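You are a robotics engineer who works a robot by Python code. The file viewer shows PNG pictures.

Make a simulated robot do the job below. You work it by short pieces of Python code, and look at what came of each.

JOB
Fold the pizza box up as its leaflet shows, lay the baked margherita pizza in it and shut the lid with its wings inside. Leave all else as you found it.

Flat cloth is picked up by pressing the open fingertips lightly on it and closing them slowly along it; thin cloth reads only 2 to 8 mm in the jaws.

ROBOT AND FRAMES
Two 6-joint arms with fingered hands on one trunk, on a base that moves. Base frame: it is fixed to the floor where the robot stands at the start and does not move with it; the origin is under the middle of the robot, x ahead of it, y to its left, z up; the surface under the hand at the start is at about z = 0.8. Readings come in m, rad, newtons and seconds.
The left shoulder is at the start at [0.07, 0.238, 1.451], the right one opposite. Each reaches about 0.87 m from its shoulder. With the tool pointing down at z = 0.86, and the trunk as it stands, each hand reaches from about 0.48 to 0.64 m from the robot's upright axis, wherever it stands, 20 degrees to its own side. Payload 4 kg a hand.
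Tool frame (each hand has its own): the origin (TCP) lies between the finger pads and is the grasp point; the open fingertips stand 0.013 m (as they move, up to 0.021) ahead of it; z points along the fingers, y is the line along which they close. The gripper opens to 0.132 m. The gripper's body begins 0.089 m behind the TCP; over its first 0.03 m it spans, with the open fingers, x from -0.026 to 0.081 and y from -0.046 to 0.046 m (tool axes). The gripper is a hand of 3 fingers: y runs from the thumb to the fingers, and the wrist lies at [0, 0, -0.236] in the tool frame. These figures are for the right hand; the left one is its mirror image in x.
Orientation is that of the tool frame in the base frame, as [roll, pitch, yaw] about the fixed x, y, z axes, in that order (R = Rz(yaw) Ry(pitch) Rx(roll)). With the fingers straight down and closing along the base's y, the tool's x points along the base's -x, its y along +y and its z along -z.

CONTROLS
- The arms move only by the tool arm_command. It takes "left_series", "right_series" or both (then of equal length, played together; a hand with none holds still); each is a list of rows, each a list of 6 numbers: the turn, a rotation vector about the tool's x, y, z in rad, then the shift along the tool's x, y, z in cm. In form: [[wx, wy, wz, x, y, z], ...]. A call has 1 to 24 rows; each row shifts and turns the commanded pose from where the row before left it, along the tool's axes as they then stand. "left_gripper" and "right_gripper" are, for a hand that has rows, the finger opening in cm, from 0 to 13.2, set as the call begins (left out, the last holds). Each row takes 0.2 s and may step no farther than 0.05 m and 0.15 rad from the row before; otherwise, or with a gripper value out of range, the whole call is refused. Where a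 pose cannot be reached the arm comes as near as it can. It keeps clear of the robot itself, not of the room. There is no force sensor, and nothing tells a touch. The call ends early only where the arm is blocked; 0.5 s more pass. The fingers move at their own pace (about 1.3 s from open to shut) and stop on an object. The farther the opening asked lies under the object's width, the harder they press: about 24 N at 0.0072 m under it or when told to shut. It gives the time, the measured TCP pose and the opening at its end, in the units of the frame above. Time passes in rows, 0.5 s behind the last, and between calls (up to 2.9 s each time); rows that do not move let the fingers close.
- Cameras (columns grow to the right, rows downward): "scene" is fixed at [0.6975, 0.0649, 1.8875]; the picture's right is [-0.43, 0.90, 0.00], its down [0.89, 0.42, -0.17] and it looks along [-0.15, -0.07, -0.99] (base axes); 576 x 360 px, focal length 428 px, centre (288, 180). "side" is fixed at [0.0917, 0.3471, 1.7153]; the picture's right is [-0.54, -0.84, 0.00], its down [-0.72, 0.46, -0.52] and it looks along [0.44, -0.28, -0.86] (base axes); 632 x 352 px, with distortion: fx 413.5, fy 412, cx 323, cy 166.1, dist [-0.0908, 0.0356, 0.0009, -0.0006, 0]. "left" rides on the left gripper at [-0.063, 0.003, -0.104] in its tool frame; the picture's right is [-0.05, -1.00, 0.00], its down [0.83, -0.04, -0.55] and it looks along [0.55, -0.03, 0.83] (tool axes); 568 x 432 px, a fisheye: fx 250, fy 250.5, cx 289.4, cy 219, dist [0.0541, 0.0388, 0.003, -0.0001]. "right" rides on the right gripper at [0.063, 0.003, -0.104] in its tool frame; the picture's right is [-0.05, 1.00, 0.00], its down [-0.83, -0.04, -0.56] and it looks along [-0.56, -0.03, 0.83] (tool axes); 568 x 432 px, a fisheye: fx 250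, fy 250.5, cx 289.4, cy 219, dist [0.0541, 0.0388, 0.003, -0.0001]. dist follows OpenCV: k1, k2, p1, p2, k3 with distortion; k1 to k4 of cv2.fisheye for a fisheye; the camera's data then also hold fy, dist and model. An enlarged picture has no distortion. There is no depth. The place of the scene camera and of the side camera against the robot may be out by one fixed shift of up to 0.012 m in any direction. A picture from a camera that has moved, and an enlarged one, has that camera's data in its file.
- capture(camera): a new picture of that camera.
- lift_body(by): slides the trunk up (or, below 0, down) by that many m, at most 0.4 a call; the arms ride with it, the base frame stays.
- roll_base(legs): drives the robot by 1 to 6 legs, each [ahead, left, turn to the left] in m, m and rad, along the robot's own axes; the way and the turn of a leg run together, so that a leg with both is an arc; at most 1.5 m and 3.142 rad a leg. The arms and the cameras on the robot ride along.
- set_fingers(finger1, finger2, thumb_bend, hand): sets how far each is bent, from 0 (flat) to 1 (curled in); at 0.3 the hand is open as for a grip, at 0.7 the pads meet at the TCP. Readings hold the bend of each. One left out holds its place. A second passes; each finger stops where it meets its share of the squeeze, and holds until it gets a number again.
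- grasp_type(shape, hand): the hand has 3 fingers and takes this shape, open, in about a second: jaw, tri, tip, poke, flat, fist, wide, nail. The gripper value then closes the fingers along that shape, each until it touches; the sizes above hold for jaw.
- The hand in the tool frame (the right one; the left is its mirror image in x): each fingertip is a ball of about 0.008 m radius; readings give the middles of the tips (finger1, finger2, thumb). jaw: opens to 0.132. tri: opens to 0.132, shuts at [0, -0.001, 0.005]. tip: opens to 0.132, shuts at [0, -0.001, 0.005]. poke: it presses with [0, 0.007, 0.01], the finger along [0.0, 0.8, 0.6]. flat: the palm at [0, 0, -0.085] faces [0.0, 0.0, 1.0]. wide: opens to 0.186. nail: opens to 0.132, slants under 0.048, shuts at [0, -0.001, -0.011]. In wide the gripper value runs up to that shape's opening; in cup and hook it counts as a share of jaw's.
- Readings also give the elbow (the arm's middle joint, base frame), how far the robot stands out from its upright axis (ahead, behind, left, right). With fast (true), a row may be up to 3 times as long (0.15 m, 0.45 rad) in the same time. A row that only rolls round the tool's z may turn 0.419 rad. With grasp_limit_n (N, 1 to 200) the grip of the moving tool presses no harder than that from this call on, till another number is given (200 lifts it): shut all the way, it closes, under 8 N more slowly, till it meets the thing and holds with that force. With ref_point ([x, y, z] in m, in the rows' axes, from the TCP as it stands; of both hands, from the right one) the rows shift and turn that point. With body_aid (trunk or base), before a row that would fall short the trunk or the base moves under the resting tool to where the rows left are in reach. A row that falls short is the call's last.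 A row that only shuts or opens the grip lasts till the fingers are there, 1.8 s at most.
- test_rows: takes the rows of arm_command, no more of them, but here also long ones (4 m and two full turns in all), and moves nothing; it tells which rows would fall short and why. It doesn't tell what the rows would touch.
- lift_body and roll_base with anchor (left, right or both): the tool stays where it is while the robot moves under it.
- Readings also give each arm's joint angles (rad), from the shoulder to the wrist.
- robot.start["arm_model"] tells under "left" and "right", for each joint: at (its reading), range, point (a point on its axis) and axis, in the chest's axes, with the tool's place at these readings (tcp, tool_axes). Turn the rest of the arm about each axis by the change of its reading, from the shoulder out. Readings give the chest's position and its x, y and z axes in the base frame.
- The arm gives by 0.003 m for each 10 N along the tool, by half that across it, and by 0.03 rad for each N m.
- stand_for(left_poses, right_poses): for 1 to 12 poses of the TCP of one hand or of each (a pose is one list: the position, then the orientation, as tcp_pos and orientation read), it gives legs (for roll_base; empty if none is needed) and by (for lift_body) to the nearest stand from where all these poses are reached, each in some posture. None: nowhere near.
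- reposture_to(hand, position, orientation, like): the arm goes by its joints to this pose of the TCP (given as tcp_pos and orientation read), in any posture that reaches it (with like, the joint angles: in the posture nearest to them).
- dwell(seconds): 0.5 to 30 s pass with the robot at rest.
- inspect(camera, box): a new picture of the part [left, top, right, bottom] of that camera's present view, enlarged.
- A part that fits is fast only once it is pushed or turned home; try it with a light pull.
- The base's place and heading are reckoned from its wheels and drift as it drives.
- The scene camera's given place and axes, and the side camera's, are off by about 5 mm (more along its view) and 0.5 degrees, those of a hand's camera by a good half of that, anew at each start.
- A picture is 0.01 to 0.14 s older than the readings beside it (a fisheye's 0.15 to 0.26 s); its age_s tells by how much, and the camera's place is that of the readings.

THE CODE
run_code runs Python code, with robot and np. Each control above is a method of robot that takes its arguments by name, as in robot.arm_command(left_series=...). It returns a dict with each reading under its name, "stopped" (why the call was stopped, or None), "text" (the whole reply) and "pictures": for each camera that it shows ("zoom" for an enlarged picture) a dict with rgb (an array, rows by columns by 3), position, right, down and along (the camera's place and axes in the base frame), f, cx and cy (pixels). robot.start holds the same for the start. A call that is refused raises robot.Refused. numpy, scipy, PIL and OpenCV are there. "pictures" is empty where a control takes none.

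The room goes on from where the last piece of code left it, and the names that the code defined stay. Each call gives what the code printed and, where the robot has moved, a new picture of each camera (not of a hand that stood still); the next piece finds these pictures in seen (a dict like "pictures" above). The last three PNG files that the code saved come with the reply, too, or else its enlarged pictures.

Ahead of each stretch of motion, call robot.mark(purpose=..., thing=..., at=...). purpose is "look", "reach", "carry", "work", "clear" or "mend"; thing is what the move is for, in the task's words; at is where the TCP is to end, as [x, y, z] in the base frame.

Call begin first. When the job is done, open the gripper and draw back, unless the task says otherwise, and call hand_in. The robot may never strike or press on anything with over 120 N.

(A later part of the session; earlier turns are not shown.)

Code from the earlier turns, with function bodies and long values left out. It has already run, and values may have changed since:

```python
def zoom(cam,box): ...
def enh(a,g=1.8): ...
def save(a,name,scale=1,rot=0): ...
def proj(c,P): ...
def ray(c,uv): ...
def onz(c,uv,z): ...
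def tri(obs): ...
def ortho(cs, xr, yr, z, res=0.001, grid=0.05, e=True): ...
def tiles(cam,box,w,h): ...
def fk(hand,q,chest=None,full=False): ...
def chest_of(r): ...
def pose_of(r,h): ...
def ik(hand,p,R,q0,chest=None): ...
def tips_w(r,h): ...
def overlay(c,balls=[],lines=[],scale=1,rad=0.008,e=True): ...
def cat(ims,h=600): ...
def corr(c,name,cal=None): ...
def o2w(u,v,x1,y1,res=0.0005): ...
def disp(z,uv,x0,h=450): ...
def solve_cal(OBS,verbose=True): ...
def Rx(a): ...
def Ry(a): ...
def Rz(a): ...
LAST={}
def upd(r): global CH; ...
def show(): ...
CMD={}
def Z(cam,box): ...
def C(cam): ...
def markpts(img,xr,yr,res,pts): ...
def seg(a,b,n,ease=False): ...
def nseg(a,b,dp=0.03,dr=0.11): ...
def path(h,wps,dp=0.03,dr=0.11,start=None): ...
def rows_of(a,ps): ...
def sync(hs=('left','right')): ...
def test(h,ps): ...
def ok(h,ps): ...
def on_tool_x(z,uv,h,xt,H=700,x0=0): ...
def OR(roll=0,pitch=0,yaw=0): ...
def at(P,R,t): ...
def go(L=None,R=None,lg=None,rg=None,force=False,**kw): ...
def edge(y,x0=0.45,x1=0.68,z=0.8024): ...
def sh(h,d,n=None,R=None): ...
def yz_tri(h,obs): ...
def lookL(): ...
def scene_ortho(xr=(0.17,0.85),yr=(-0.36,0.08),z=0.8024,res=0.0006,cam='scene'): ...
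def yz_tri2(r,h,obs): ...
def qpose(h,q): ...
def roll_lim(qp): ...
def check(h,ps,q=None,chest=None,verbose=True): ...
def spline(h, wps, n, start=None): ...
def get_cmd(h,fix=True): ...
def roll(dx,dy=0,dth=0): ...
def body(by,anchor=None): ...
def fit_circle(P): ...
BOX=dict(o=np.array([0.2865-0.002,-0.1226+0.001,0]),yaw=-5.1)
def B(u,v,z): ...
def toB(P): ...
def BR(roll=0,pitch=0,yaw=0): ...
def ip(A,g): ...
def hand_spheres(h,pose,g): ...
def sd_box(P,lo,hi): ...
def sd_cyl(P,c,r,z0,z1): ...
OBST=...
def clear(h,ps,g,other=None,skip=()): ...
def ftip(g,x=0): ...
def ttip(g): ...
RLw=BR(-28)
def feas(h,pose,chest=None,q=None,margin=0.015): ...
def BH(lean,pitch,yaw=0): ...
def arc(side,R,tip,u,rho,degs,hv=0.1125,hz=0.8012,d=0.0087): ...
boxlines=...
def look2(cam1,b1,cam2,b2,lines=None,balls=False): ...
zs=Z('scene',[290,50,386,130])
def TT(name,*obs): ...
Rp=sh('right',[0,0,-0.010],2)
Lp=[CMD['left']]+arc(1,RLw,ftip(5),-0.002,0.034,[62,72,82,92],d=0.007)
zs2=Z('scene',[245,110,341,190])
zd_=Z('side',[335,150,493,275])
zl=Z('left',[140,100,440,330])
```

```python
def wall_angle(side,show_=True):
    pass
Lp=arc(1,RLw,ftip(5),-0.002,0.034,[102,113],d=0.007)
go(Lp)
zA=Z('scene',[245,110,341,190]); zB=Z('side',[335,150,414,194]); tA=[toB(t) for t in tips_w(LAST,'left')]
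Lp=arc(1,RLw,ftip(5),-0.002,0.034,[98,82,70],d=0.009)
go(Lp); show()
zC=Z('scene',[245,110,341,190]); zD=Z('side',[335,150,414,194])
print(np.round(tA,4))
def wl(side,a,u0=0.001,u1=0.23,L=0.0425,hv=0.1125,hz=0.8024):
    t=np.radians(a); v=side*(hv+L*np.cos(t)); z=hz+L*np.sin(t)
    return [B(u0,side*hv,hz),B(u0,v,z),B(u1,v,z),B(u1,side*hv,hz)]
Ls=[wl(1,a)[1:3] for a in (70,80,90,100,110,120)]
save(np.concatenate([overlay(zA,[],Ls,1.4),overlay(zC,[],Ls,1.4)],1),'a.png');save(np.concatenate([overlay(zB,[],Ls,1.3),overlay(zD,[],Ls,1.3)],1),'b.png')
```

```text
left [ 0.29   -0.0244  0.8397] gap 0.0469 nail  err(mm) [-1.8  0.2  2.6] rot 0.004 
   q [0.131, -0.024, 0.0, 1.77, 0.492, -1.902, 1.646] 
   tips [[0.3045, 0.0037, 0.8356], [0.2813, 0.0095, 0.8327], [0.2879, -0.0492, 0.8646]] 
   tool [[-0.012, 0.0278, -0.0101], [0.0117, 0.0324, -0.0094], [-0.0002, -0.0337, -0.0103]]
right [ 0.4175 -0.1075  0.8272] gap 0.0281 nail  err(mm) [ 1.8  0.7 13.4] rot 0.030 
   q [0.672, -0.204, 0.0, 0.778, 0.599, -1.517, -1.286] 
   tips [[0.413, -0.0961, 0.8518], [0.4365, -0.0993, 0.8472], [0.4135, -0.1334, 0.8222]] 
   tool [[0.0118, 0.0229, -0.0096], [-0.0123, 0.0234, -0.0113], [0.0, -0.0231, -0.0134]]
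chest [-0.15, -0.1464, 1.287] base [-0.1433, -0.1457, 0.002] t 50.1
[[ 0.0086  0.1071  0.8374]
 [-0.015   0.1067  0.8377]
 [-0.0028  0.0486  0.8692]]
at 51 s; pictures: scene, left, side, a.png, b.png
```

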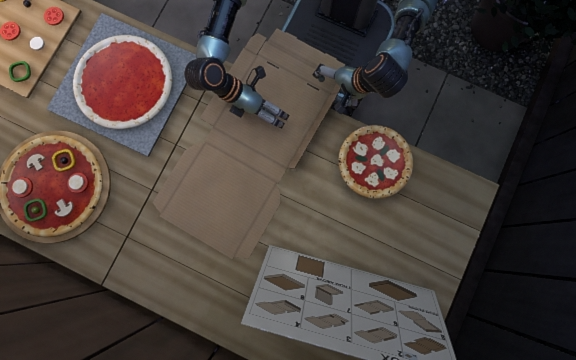

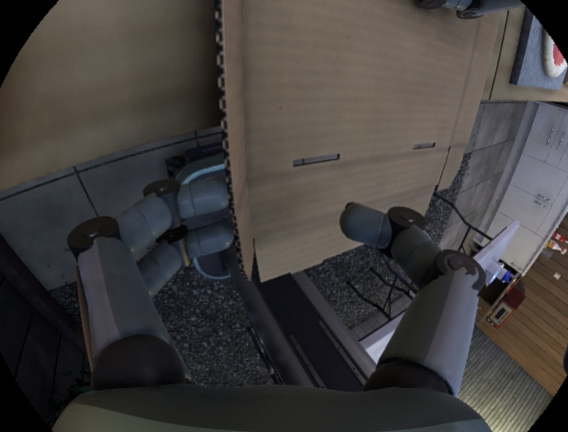

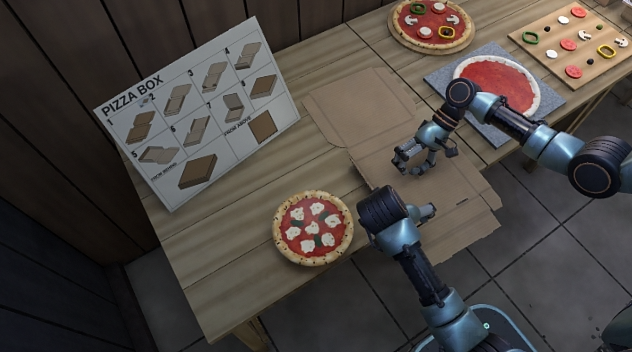

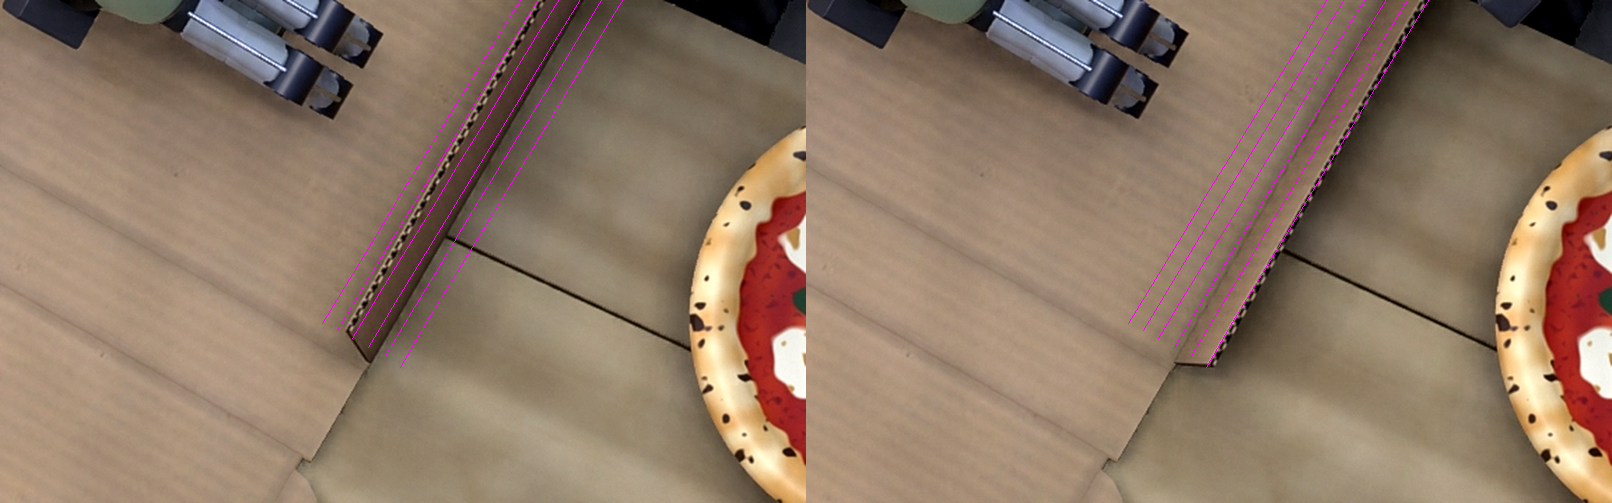

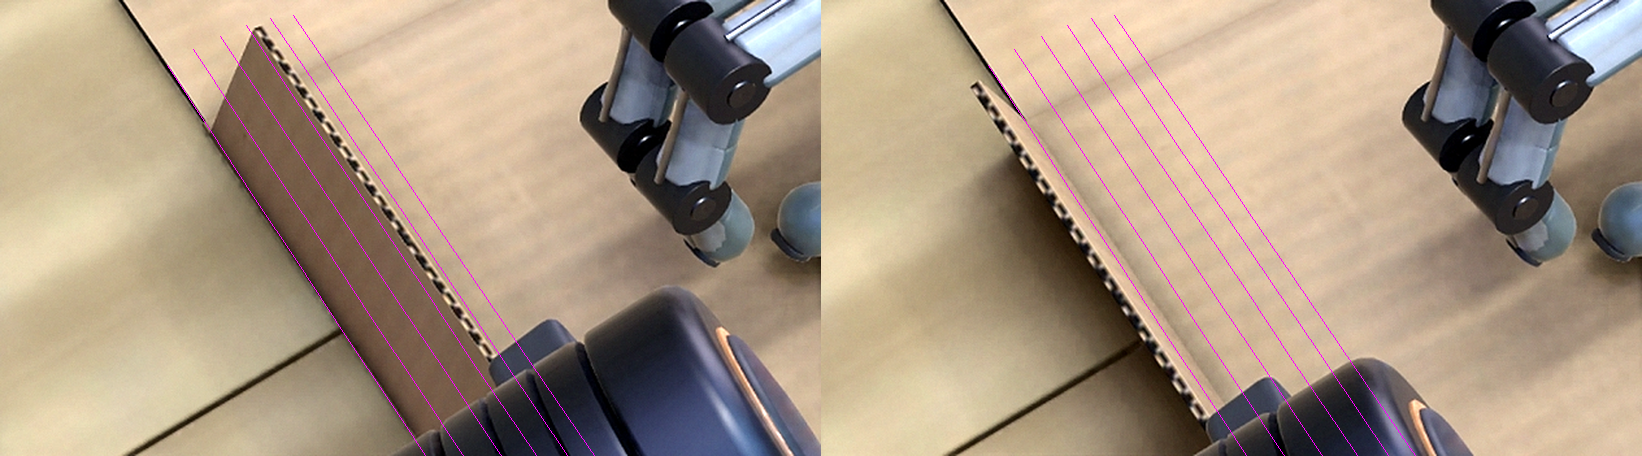

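```python
z1=Z('left',[170,150,290,290]); z2=Z('scene',[305,75,365,125])
Ls=[wl(1,a)[1:3] for a in (60,70,80,90)]
T=tips_w(LAST,'left')
save(overlay(z1,T,Ls,1.5),'a.png');save(overlay(z2,T,Ls,2),'b.png')
print([toB(t) for t in T]); print(test('left',[CMD['left']])['text'])
```

```text
[array([0.0082, 0.1278, 0.8356]), array([-0.0155,  0.1315,  0.8327]), array([-0.0036,  0.0735,  0.8646])]
every row is in reach
left fingertips at the last pose, as now bent (base frame): [[0.307, 0.007, 0.83], [0.283, 0.009, 0.83], [0.29, -0.05, 0.862]]
at 51 s; pictures: scene, side, a.png, b.png
```

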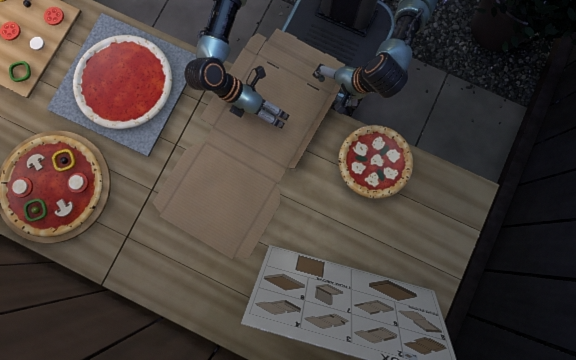

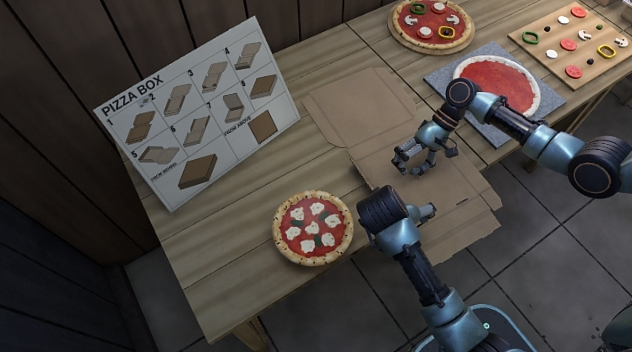

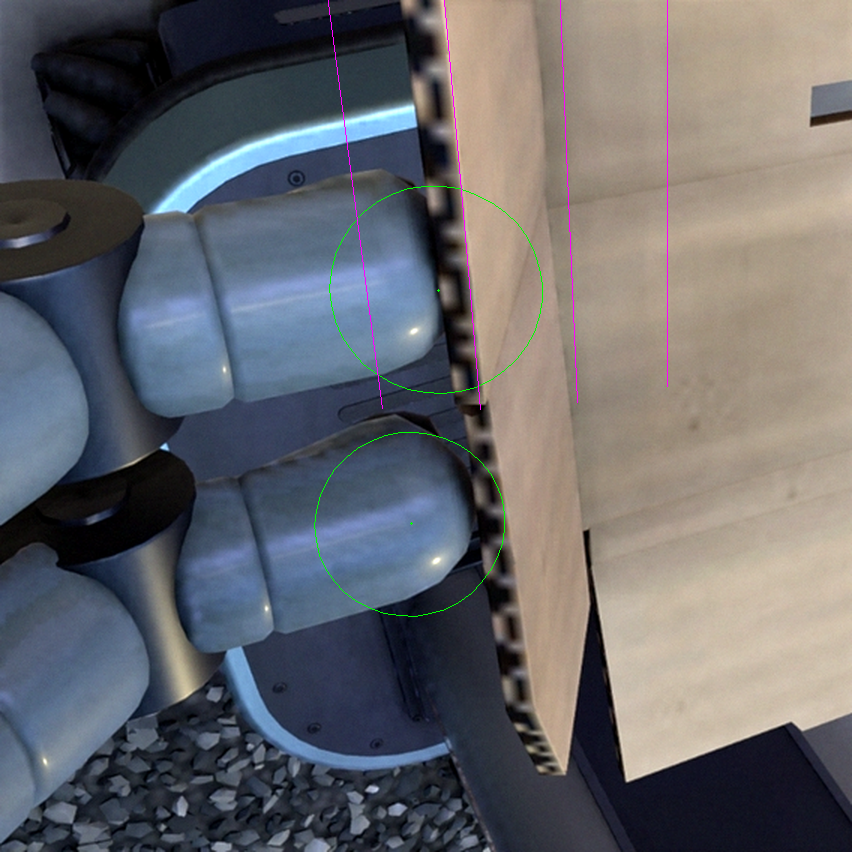

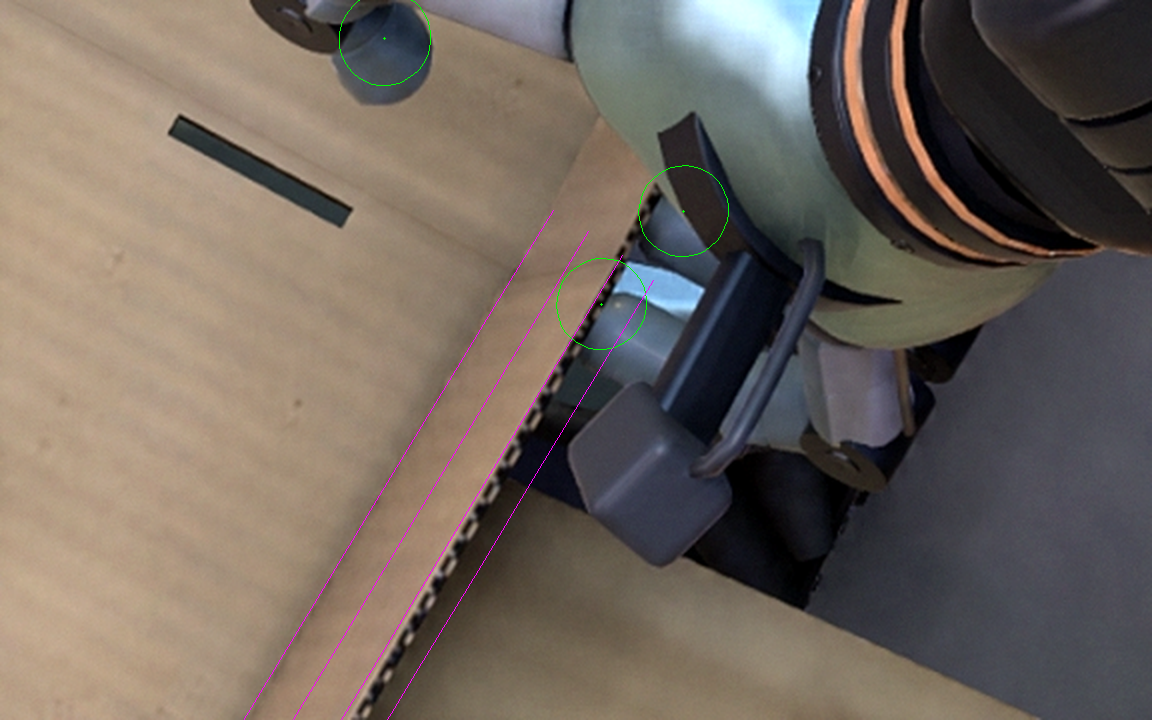

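```python
RLf=lambda a: BR(-28-10*np.clip((a-95)/50,0,1))
Lp=arc(1,RLf,ftip(5),-0.002,0.034,[90,108,124,138,150],d=0.007)
check('left',Lp); clear('left',Lp,5,([CMD['right']],3))
go(Lp); tA=[toB(t) for t in tips_w(LAST,'left')]; print(np.round(tA,4))
zA=Z('scene',[245,110,341,190]); zB=Z('side',[335,150,414,194])
Lp=arc(1,RLf,ftip(5),-0.002,0.035,[132,112,92,74],d=0.010)
go(Lp); show()
zC=Z('scene',[245,110,341,190]); zD=Z('side',[335,150,414,194])
Ls=[wl(1,a)[1:3] for a in (70,80,90,100,110,120,130,140,150)]
save(np.concatenate([overlay(zA,[],Ls,1.4),overlay(zC,[],Ls,1.4)],1),'a.png');save(np.concatenate([overlay(zB,[],Ls,1.3),overlay(zD,[],Ls,1.3)],1),'b.png')
```

```text
left n 5 jmargin 0.09 body 0.090 elbow 1.69 err 0.0000 jump 0.06 bad [] q [ 0.13 -0.05  0.    1.69  0.63 -1.83  1.65]
left clear: {'table': '26mm@4 f1_1', 'pizza': '60mm@0 f1_2'}
[[ 0.0092  0.0919  0.8277]
 [-0.0151  0.0917  0.8281]
 [-0.0035  0.0385  0.8692]]
left [ 0.2912 -0.0262  0.8397] gap 0.0499 nail  err(mm) [-0.5 -0.8  0.5] rot 0.004 
   q [0.134, -0.028, 0.0, 1.765, 0.49, -1.904, 1.644] 
   tips [[0.306, 0.0065, 0.8324], [0.2822, 0.0086, 0.8319], [0.2891, -0.051, 0.8647]] 
   tool [[-0.0118, 0.0333, -0.0095], [0.0121, 0.0335, -0.0091], [-0.0002, -0.0337, -0.0103]]
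right [ 0.417  -0.108   0.8268] gap 0.0277 nail  err(mm) [ 1.3  0.2 13. ] rot 0.028 
   q [0.674, -0.202, 0.0, 0.777, 0.6, -1.517, -1.29] 
   tips [[0.4124, -0.0966, 0.8514], [0.4359, -0.0998, 0.8468], [0.413, -0.1339, 0.8218]] 
   tool [[0.0118, 0.0229, -0.0096], [-0.0123, 0.0234, -0.0113], [0.0, -0.0231, -0.0134]]
chest [-0.1495, -0.1451, 1.288] base [-0.1433, -0.1456, 0.002] t 54.0
at 54 s; pictures: scene, side, a.png, b.png
```

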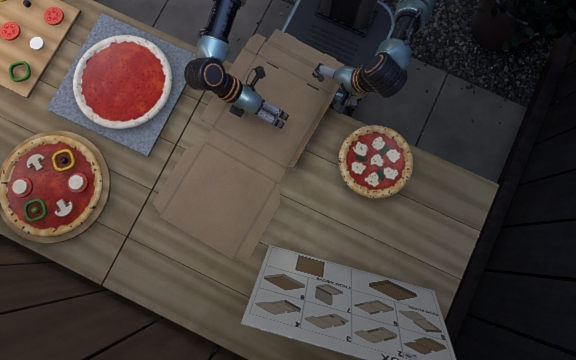

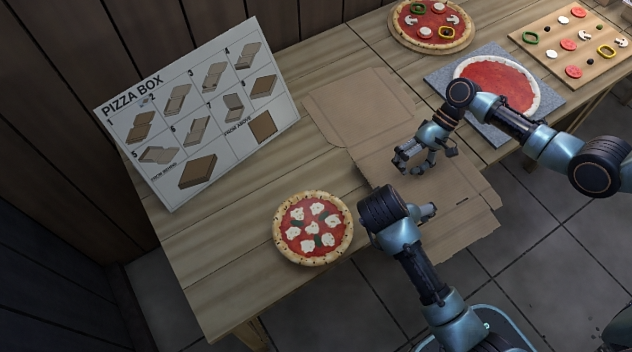

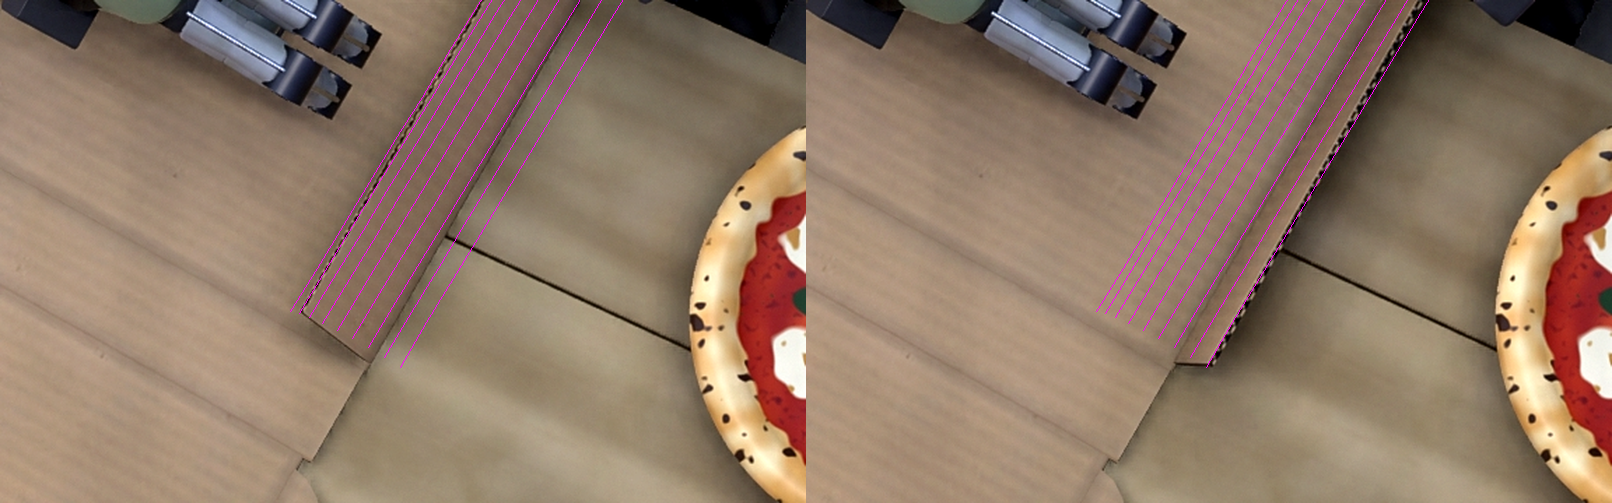

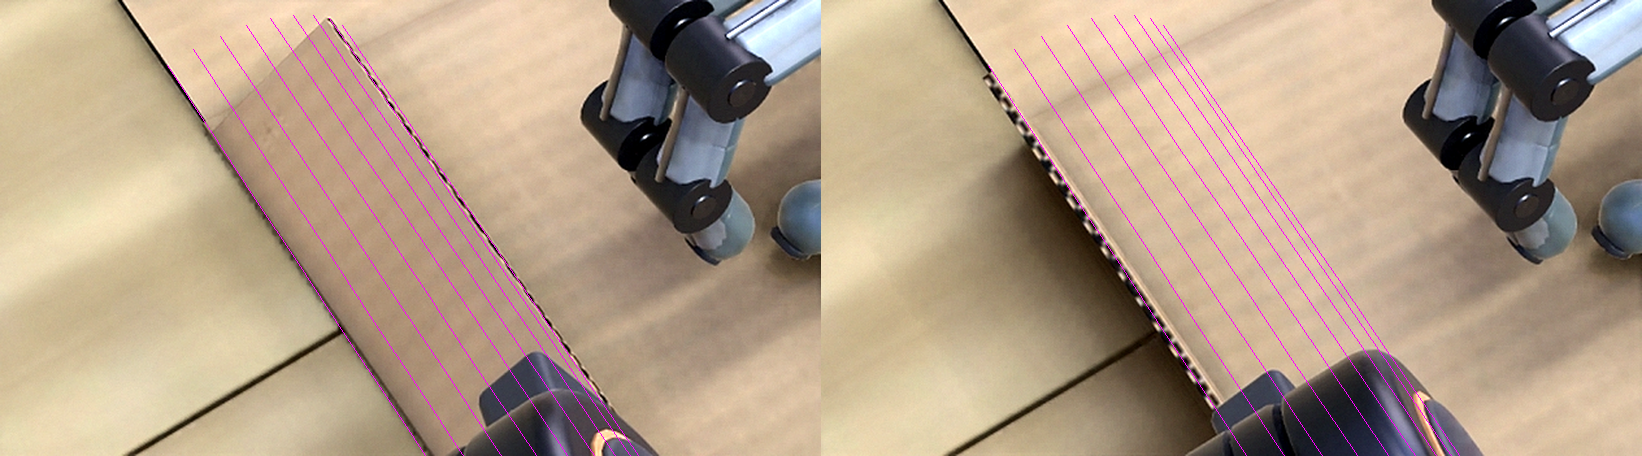

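```python
z1=Z('left',[170,150,290,290]); z2=Z('scene',[305,75,365,125])
Ls=[wl(1,a)[1:3] for a in (60,70,80,90)]
T=tips_w(LAST,'left')
save(overlay(z1,T,Ls,1.5),'a.png');save(overlay(z2,T,Ls,2),'b.png')
print([toB(t) for t in T])
```

```text
[array([0.0094, 0.1306, 0.8324]), array([-0.0145,  0.1306,  0.8319]), array([-0.0023,  0.0719,  0.8647])]
at 54 s; pictures: a.png, b.png
```

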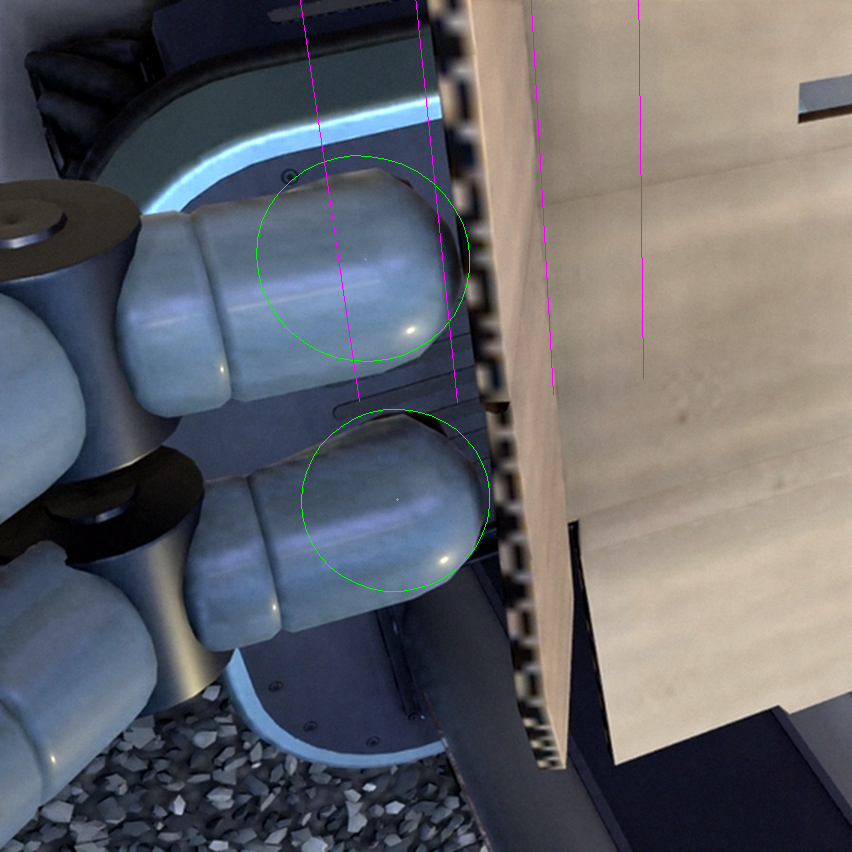

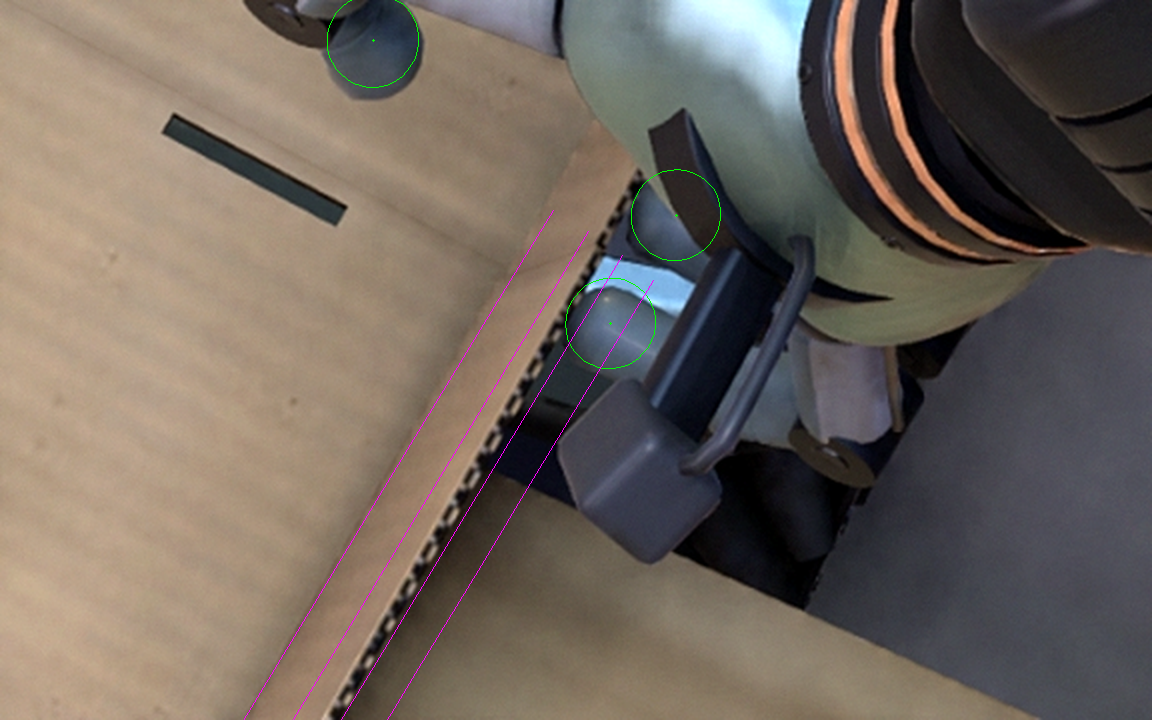

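```python
BOX['o']+=Rz(BOX['yaw'])@np.array([0,-0.0012,0]); BOX['yaw']+=0.3
FK5=np.array([0,0.0505,-0.021])
Lp=arc(1,RLf,ftip(5),-0.002,0.034,[95,117,138],d=0.007)
Lp+=path('left',[at(B(-0.002,0.092,0.8245),BR(-38),FK5)+(1,),at(B(-0.002,0.083,0.8125),BR(-38),FK5)+(2,)],start=Lp[-1])
check('left',Lp); clear('left',Lp,5,([CMD['right']],3))
go(Lp); show()
zA=Z('scene',[245,110,341,190]); zB=Z('side',[335,150,414,194])
Lp=path('left',[at(B(-0.002,0.094,0.826),BR(-38),FK5)+(1,)])+arc(1,RLf,ftip(5),-0.002,0.036,[132,112,92,74],d=0.012)
go(Lp); show()
zC=Z('scene',[245,110,341,190]); zD=Z('side',[335,150,414,194])
Ls=[wl(1,a)[1:3] for a in (70,80,90,100,110,140,150,160,170)]
save(np.concatenate([overlay(zA,[],Ls,1.4),overlay(zC,[],Ls,1.4)],1),'a.png');save(np.concatenate([overlay(zB,[],Ls,1.3),overlay(zD,[],Ls,1.3)],1),'b.png')
save(overlay(Z('left',[170,150,320,290]),[],Ls[:5],1.5),'c.png')
```

```text
left n 6 jmargin 0.10 body 0.027 elbow 1.66 err 0.0000 jump 0.09 bad [] q [ 0.11 -0.13  0.    1.66  0.55 -1.8   1.62]
left clear: {'table': '23mm@5 f1_1'}
left [ 0.2862 -0.081   0.8353] gap 0.0478 nail  err(mm) [ 0.8 12.7  8.3] rot 0.034 
   q [0.105, -0.124, 0.0, 1.721, 0.524, -1.827, 1.641] 
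   tips [[0.3007, -0.0491, 0.8268], [0.2762, -0.0492, 0.8293], [0.2846, -0.1021, 0.8635]] 
   tool [[-0.012, 0.0316, -0.0125], [0.0124, 0.0285, -0.0135], [-0.0002, -0.0337, -0.0103]]
right [ 0.4212 -0.1122  0.8277] gap 0.0291 nail  err(mm) [ 5.5 -4.  13.9] rot 0.049 
   q [0.686, -0.195, 0.0, 0.764, 0.592, -1.513, -1.307] 
   tips [[0.4161, -0.1005, 0.852], [0.4397, -0.1034, 0.8479], [0.4175, -0.1395, 0.8215]] 
   tool [[0.0118, 0.0229, -0.0096], [-0.0123, 0.0234, -0.0113], [-0.0004, -0.025, -0.0131]]
chest [-0.1512, -0.1437, 1.2872] base [-0.1432, -0.1454, 0.004] t 55.7
left [ 0.2921 -0.0257  0.8394] gap 0.0513 nail  err(mm) [ 0.9 -1.3 -0.2] rot 0.005 
   q [0.131, -0.026, 0.0, 1.768, 0.49, -1.904, 1.655] 
   tips [[0.3071, 0.007, 0.8314], [0.2828, 0.0088, 0.832], [0.2904, -0.0505, 0.8644]] 
   tool [[-0.0124, 0.0335, -0.0089], [0.012, 0.0332, -0.0093], [-0.0002, -0.0337, -0.0103]]
right [ 0.4208 -0.1122  0.8259] gap 0.028 nail  err(mm) [ 5.1 -4.  12.1] rot 0.040 
   q [0.681, -0.197, 0.0, 0.771, 0.595, -1.517, -1.299] 
   tips [[0.4159, -0.1006, 0.8503], [0.4395, -0.1036, 0.846], [0.4166, -0.1382, 0.8201]] 
   tool [[0.0118, 0.0229, -0.0096], [-0.0123, 0.0234, -0.0113], [0.0002, -0.0238, -0.0126]]
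chest [-0.1476, -0.1467, 1.2872] base [-0.1433, -0.1456, 0.002] t 57.3
at 57 s; pictures: scene, right, side, a.png, b.png, c.png
```

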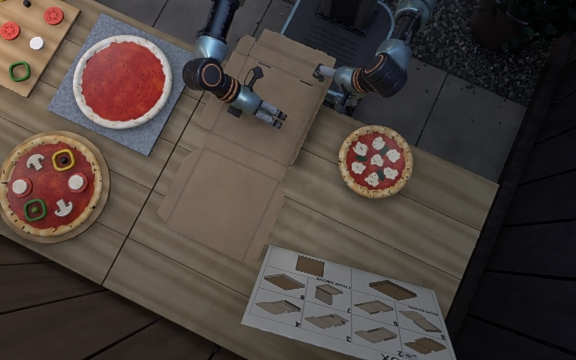

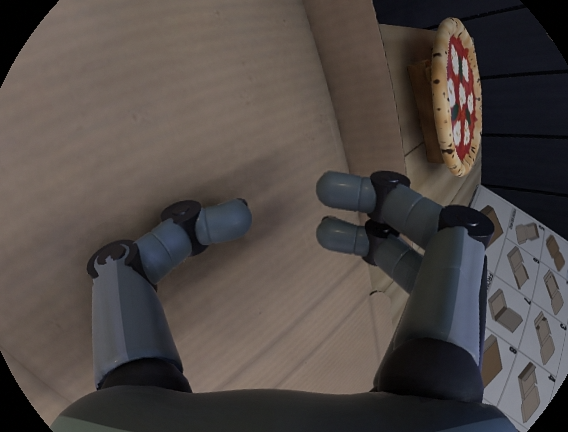

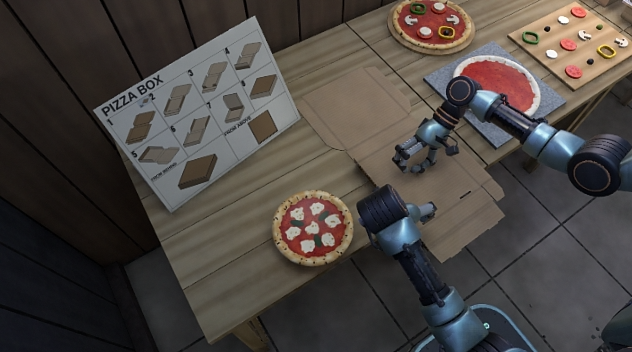

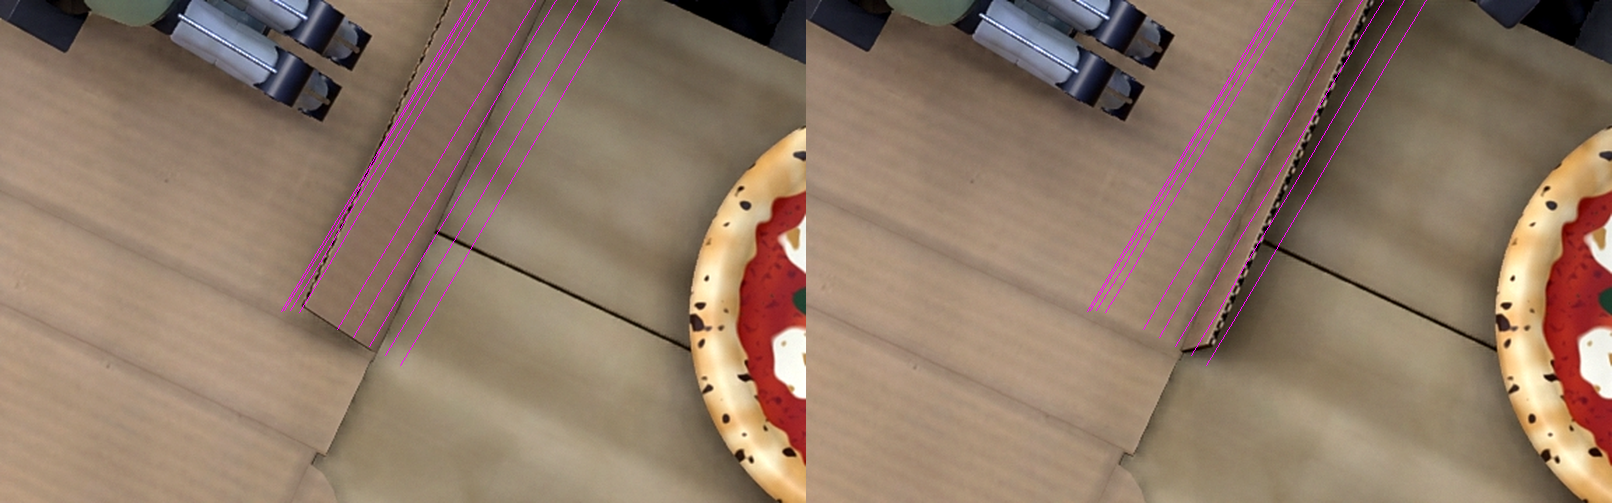

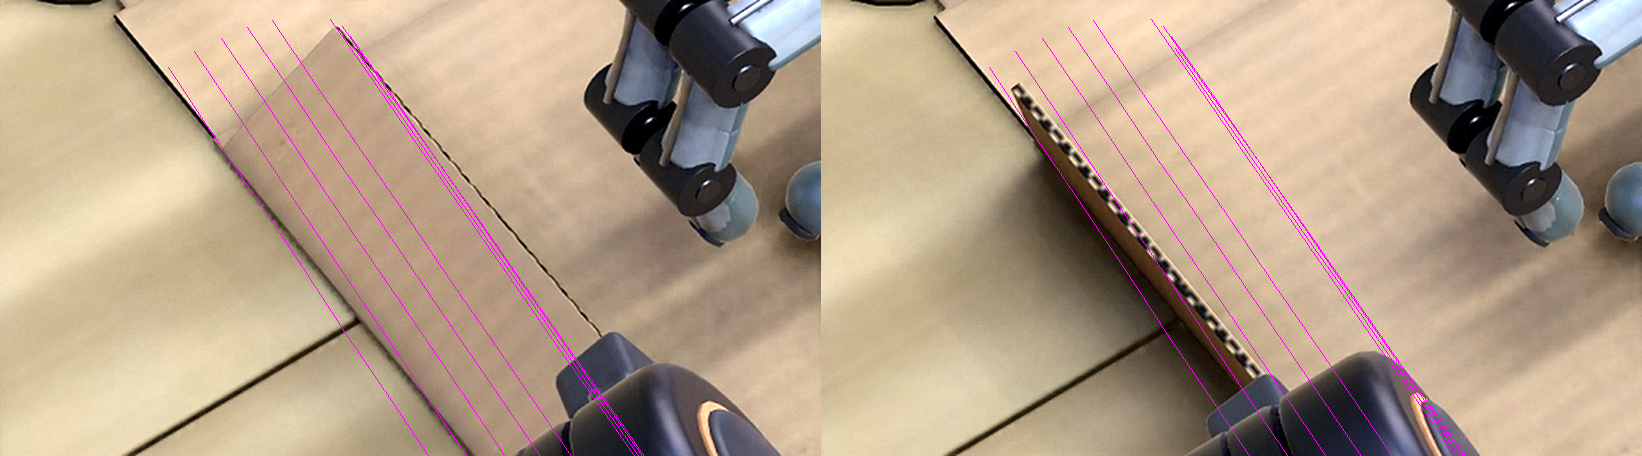

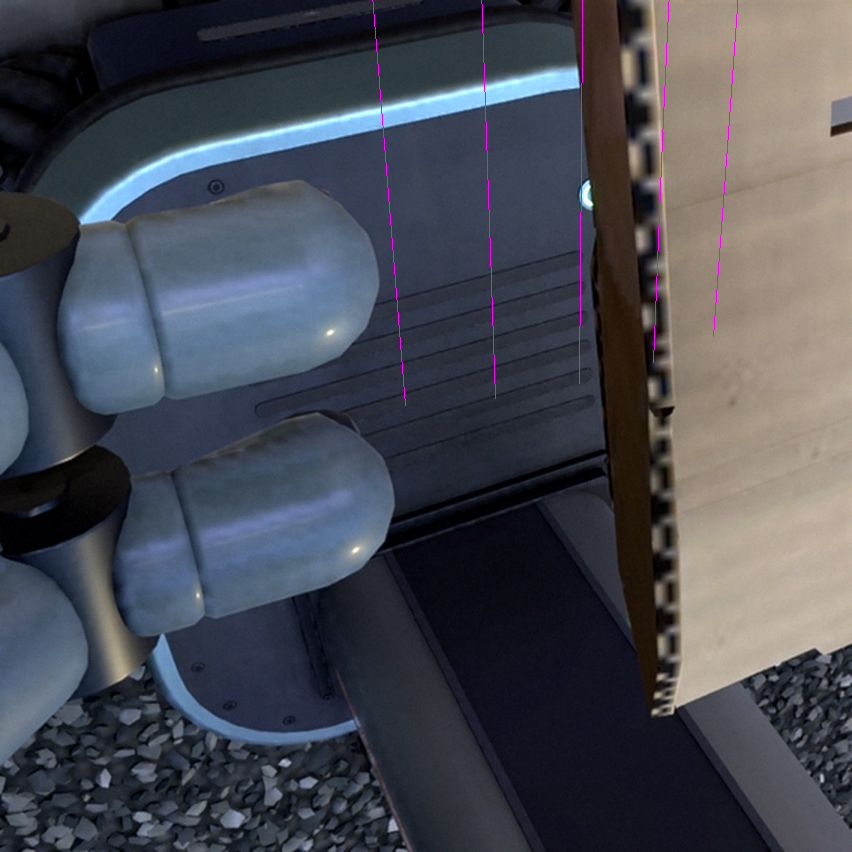

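```python
save(scene_ortho(xr=(0.17,0.82),yr=(-0.34,0.08),res=0.0005),'a.png')
zl=Z('left',[200,100,480,330])
save(ortho([C('left'),zl],(0.17,0.45),(-0.34,0.08),0.8024,res=0.0005),'b.png')
```

```text
at 57 s; pictures: a.png, b.png
```

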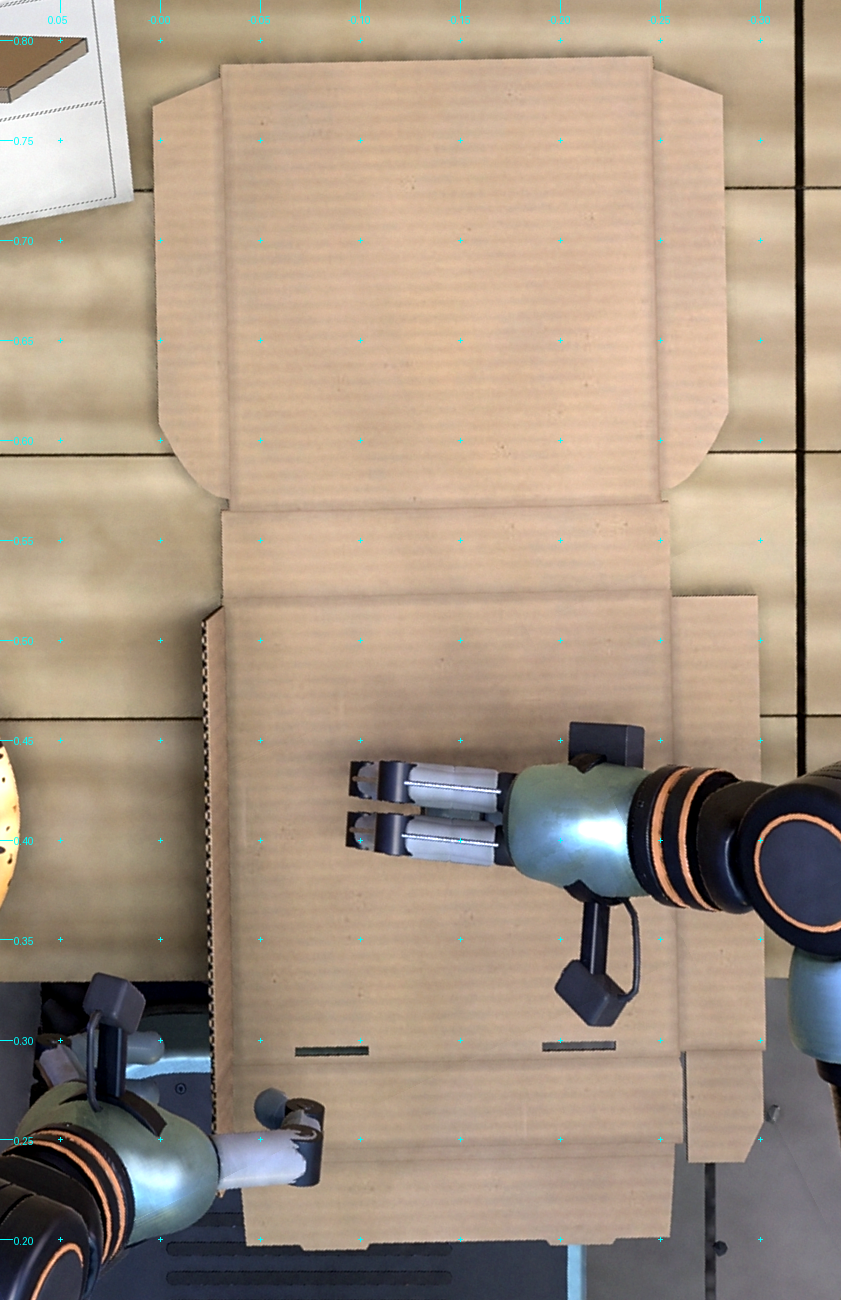

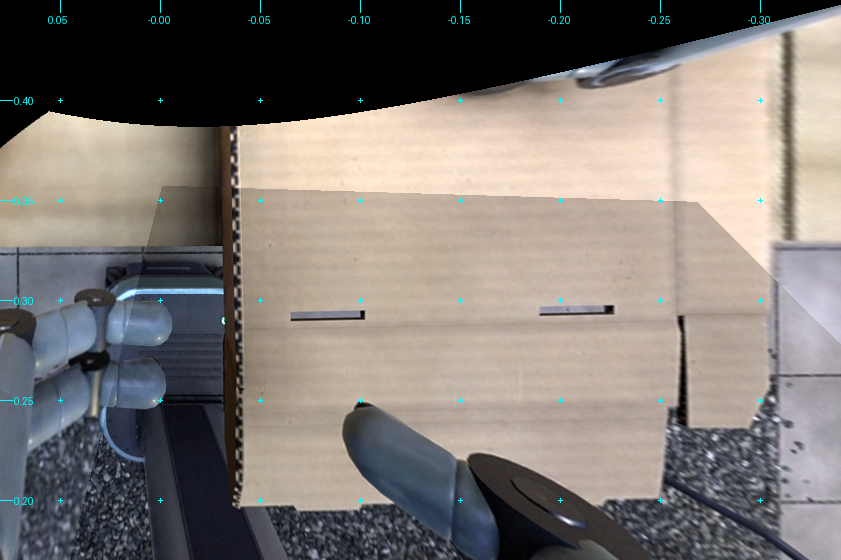

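```python
BOX=dict(o=np.array([0.2875,-0.146,0]),yaw=1.1)
def toBv(P): return (np.atleast_2d(P)-BOX['o'])@Rz(BOX['yaw'])
def wall_sd(side,a,u0=-0.053,u1=0.23,hv=0.1125,L=0.0425):
    t=np.radians(a)
    def f(P):
        Q=toBv(P); dv=side*Q[:,1]-hv; dz=Q[:,2]-0.8024
        return sd_box(np.c_[Q[:,0],dv*np.cos(t)+dz*np.sin(t),dv*np.sin(t)-dz*np.cos(t)],[u0,0,0],[u1,L,0.0025])
    return f
OBST['wallL']=wall_sd(1,77)
get_cmd('left');get_cmd('right')
FK3=np.array([-0.012,0.0432,-0.0202])   # far finger's knuckle, left hand
RLh=BH(-43,-15); RRw=BR(28); tt5=np.array([0,-0.0337,-0.0103])
Lw=[(CMD['left'][0]+[0.01,0.003,0.035],BH(-32,-3)),at(B(0.06,0.085,0.872),BH(-40,-10),FK3),at(B(0.125,0.012,0.84),RLh,FK3),at(B(0.137,0.0,0.820),RLh,FK3)]
Rw=[(CMD['right'][0]+[-0.005,-0.012,0.035],BH(41,-13)),at(B(0.06,-0.14,0.84),BH(32,-3),tt5),at(B(0.018,-0.171,0.818),RRw,tt5)]
Rp=spline('right',Rw,8)+path('right',[at(B(0.018,-0.171,0.787),RRw,tt5)+(3,)],start=Rw[-1])
Lp=spline('left',Lw,9)+path('left',[at(B(0.137,0.0,0.799),RLh,FK3)+(2,)],start=Lw[-1])
_,a=check('left',Lp);_,b=check('right',Rp)
clear('left',Lp,[5,4]+[3]*9,(Rp,5));clear('right',Rp,5)
RRf=lambda a: BR(28+10*np.clip((a-95)/50,0,1))
Ra=arc(-1,RRf,tt5,0.018,0.034,[0,15,30,45,60,75,90,105,120,134,146],d=0.008); check('right',Rp+Ra); clear('right',Ra,5,([Lp[-1]],3))
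print(np.abs(np.array(rows_of(CMD['left'],Lp))).max(0),np.abs(np.array(rows_of(CMD['right'],Rp))).max(0))
if a and b:
    robot.mark(purpose='reach',thing='right side wall of the pizza box',at=list(map(float,Rp[-1][0])))
    go(Lp,Rp,lg=3.0,rg=5.0); show()
    look2('right',[130,100,430,330],'scene',[190,20,334,110],balls=True)
```

```text
left robot cmd - mine (mm) [-0.  -1.   0.2] rot [-0.0003 -0.0005  0.0002]
right robot cmd - mine (mm) [-0.2  0.  -0.1] rot [ 0.0003 -0.0001 -0.0002]
left n 11 jmargin 0.06 body 0.018 elbow 0.47 err 0.0000 jump 0.26 bad [] q [ 0.82 -0.19  0.    0.47  0.66 -1.43  1.7 ]
right n 11 jmargin 0.16 body 0.059 elbow 0.82 err 0.0000 jump 0.16 bad [] q [ 0.14  0.03  0.    1.61  0.52 -1.74 -1.5 ]
left clear: {'table': '-10mm@10 f1_1', 'pizza': '56mm@0 f1_2', 'wallL': '22mm@2 f1_0', 'hand': '44mm@4 th_1'}
right clear: {'table': '11mm@10 th_1', 'stone': '30mm@10 th_2'}
right n 22 jmargin 0.14 body 0.017 elbow 0.82 err 0.0000 jump 0.16 bad [] q [ 0.15 -0.11  0.    1.67  0.56 -1.78 -1.44]
right clear: {'table': '12mm@0 th_1', 'stone': '40mm@1 th_2'}
[0.0534 0.0311 0.0856 2.2366 3.0057 2.8151] [0.0491 0.0356 0.0812 2.3402 2.6439 2.8817]
left [ 0.4226 -0.1886  0.8255] gap 0.0271 nail  err(mm) [5.  0.3 9.2] rot 0.030 
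   q [0.787, -0.208, 0.0, 0.571, 0.611, -1.471, 1.759] 
   tips [[0.4321, -0.1671, 0.819], [0.4081, -0.1646, 0.8219], [0.4302, -0.1993, 0.8495]] 
   tool [[-0.0115, 0.0183, -0.0112], [0.0123, 0.023, -0.011], [-0.001, -0.0248, -0.0116]]
right [ 0.3062 -0.283   0.7933] gap 0.05 nail  err(mm) [-1.9 -1.  -0.4] rot 0.003 
   q [0.134, 0.033, 0.0, 1.616, 0.529, -1.737, -1.496] 
   tips [[0.2942, -0.2592, 0.8169], [0.3183, -0.2581, 0.8177], [0.3068, -0.3177, 0.7865]] 
   tool [[0.0116, 0.0323, -0.0095], [-0.0125, 0.0333, -0.0099], [0.0, -0.0338, -0.0103]]
chest [-0.1498, -0.1456, 1.2883] base [-0.1433, -0.1456, 0.002] t 60.6
at 61 s; pictures: scene, right, left, side, a.png, b.png
```

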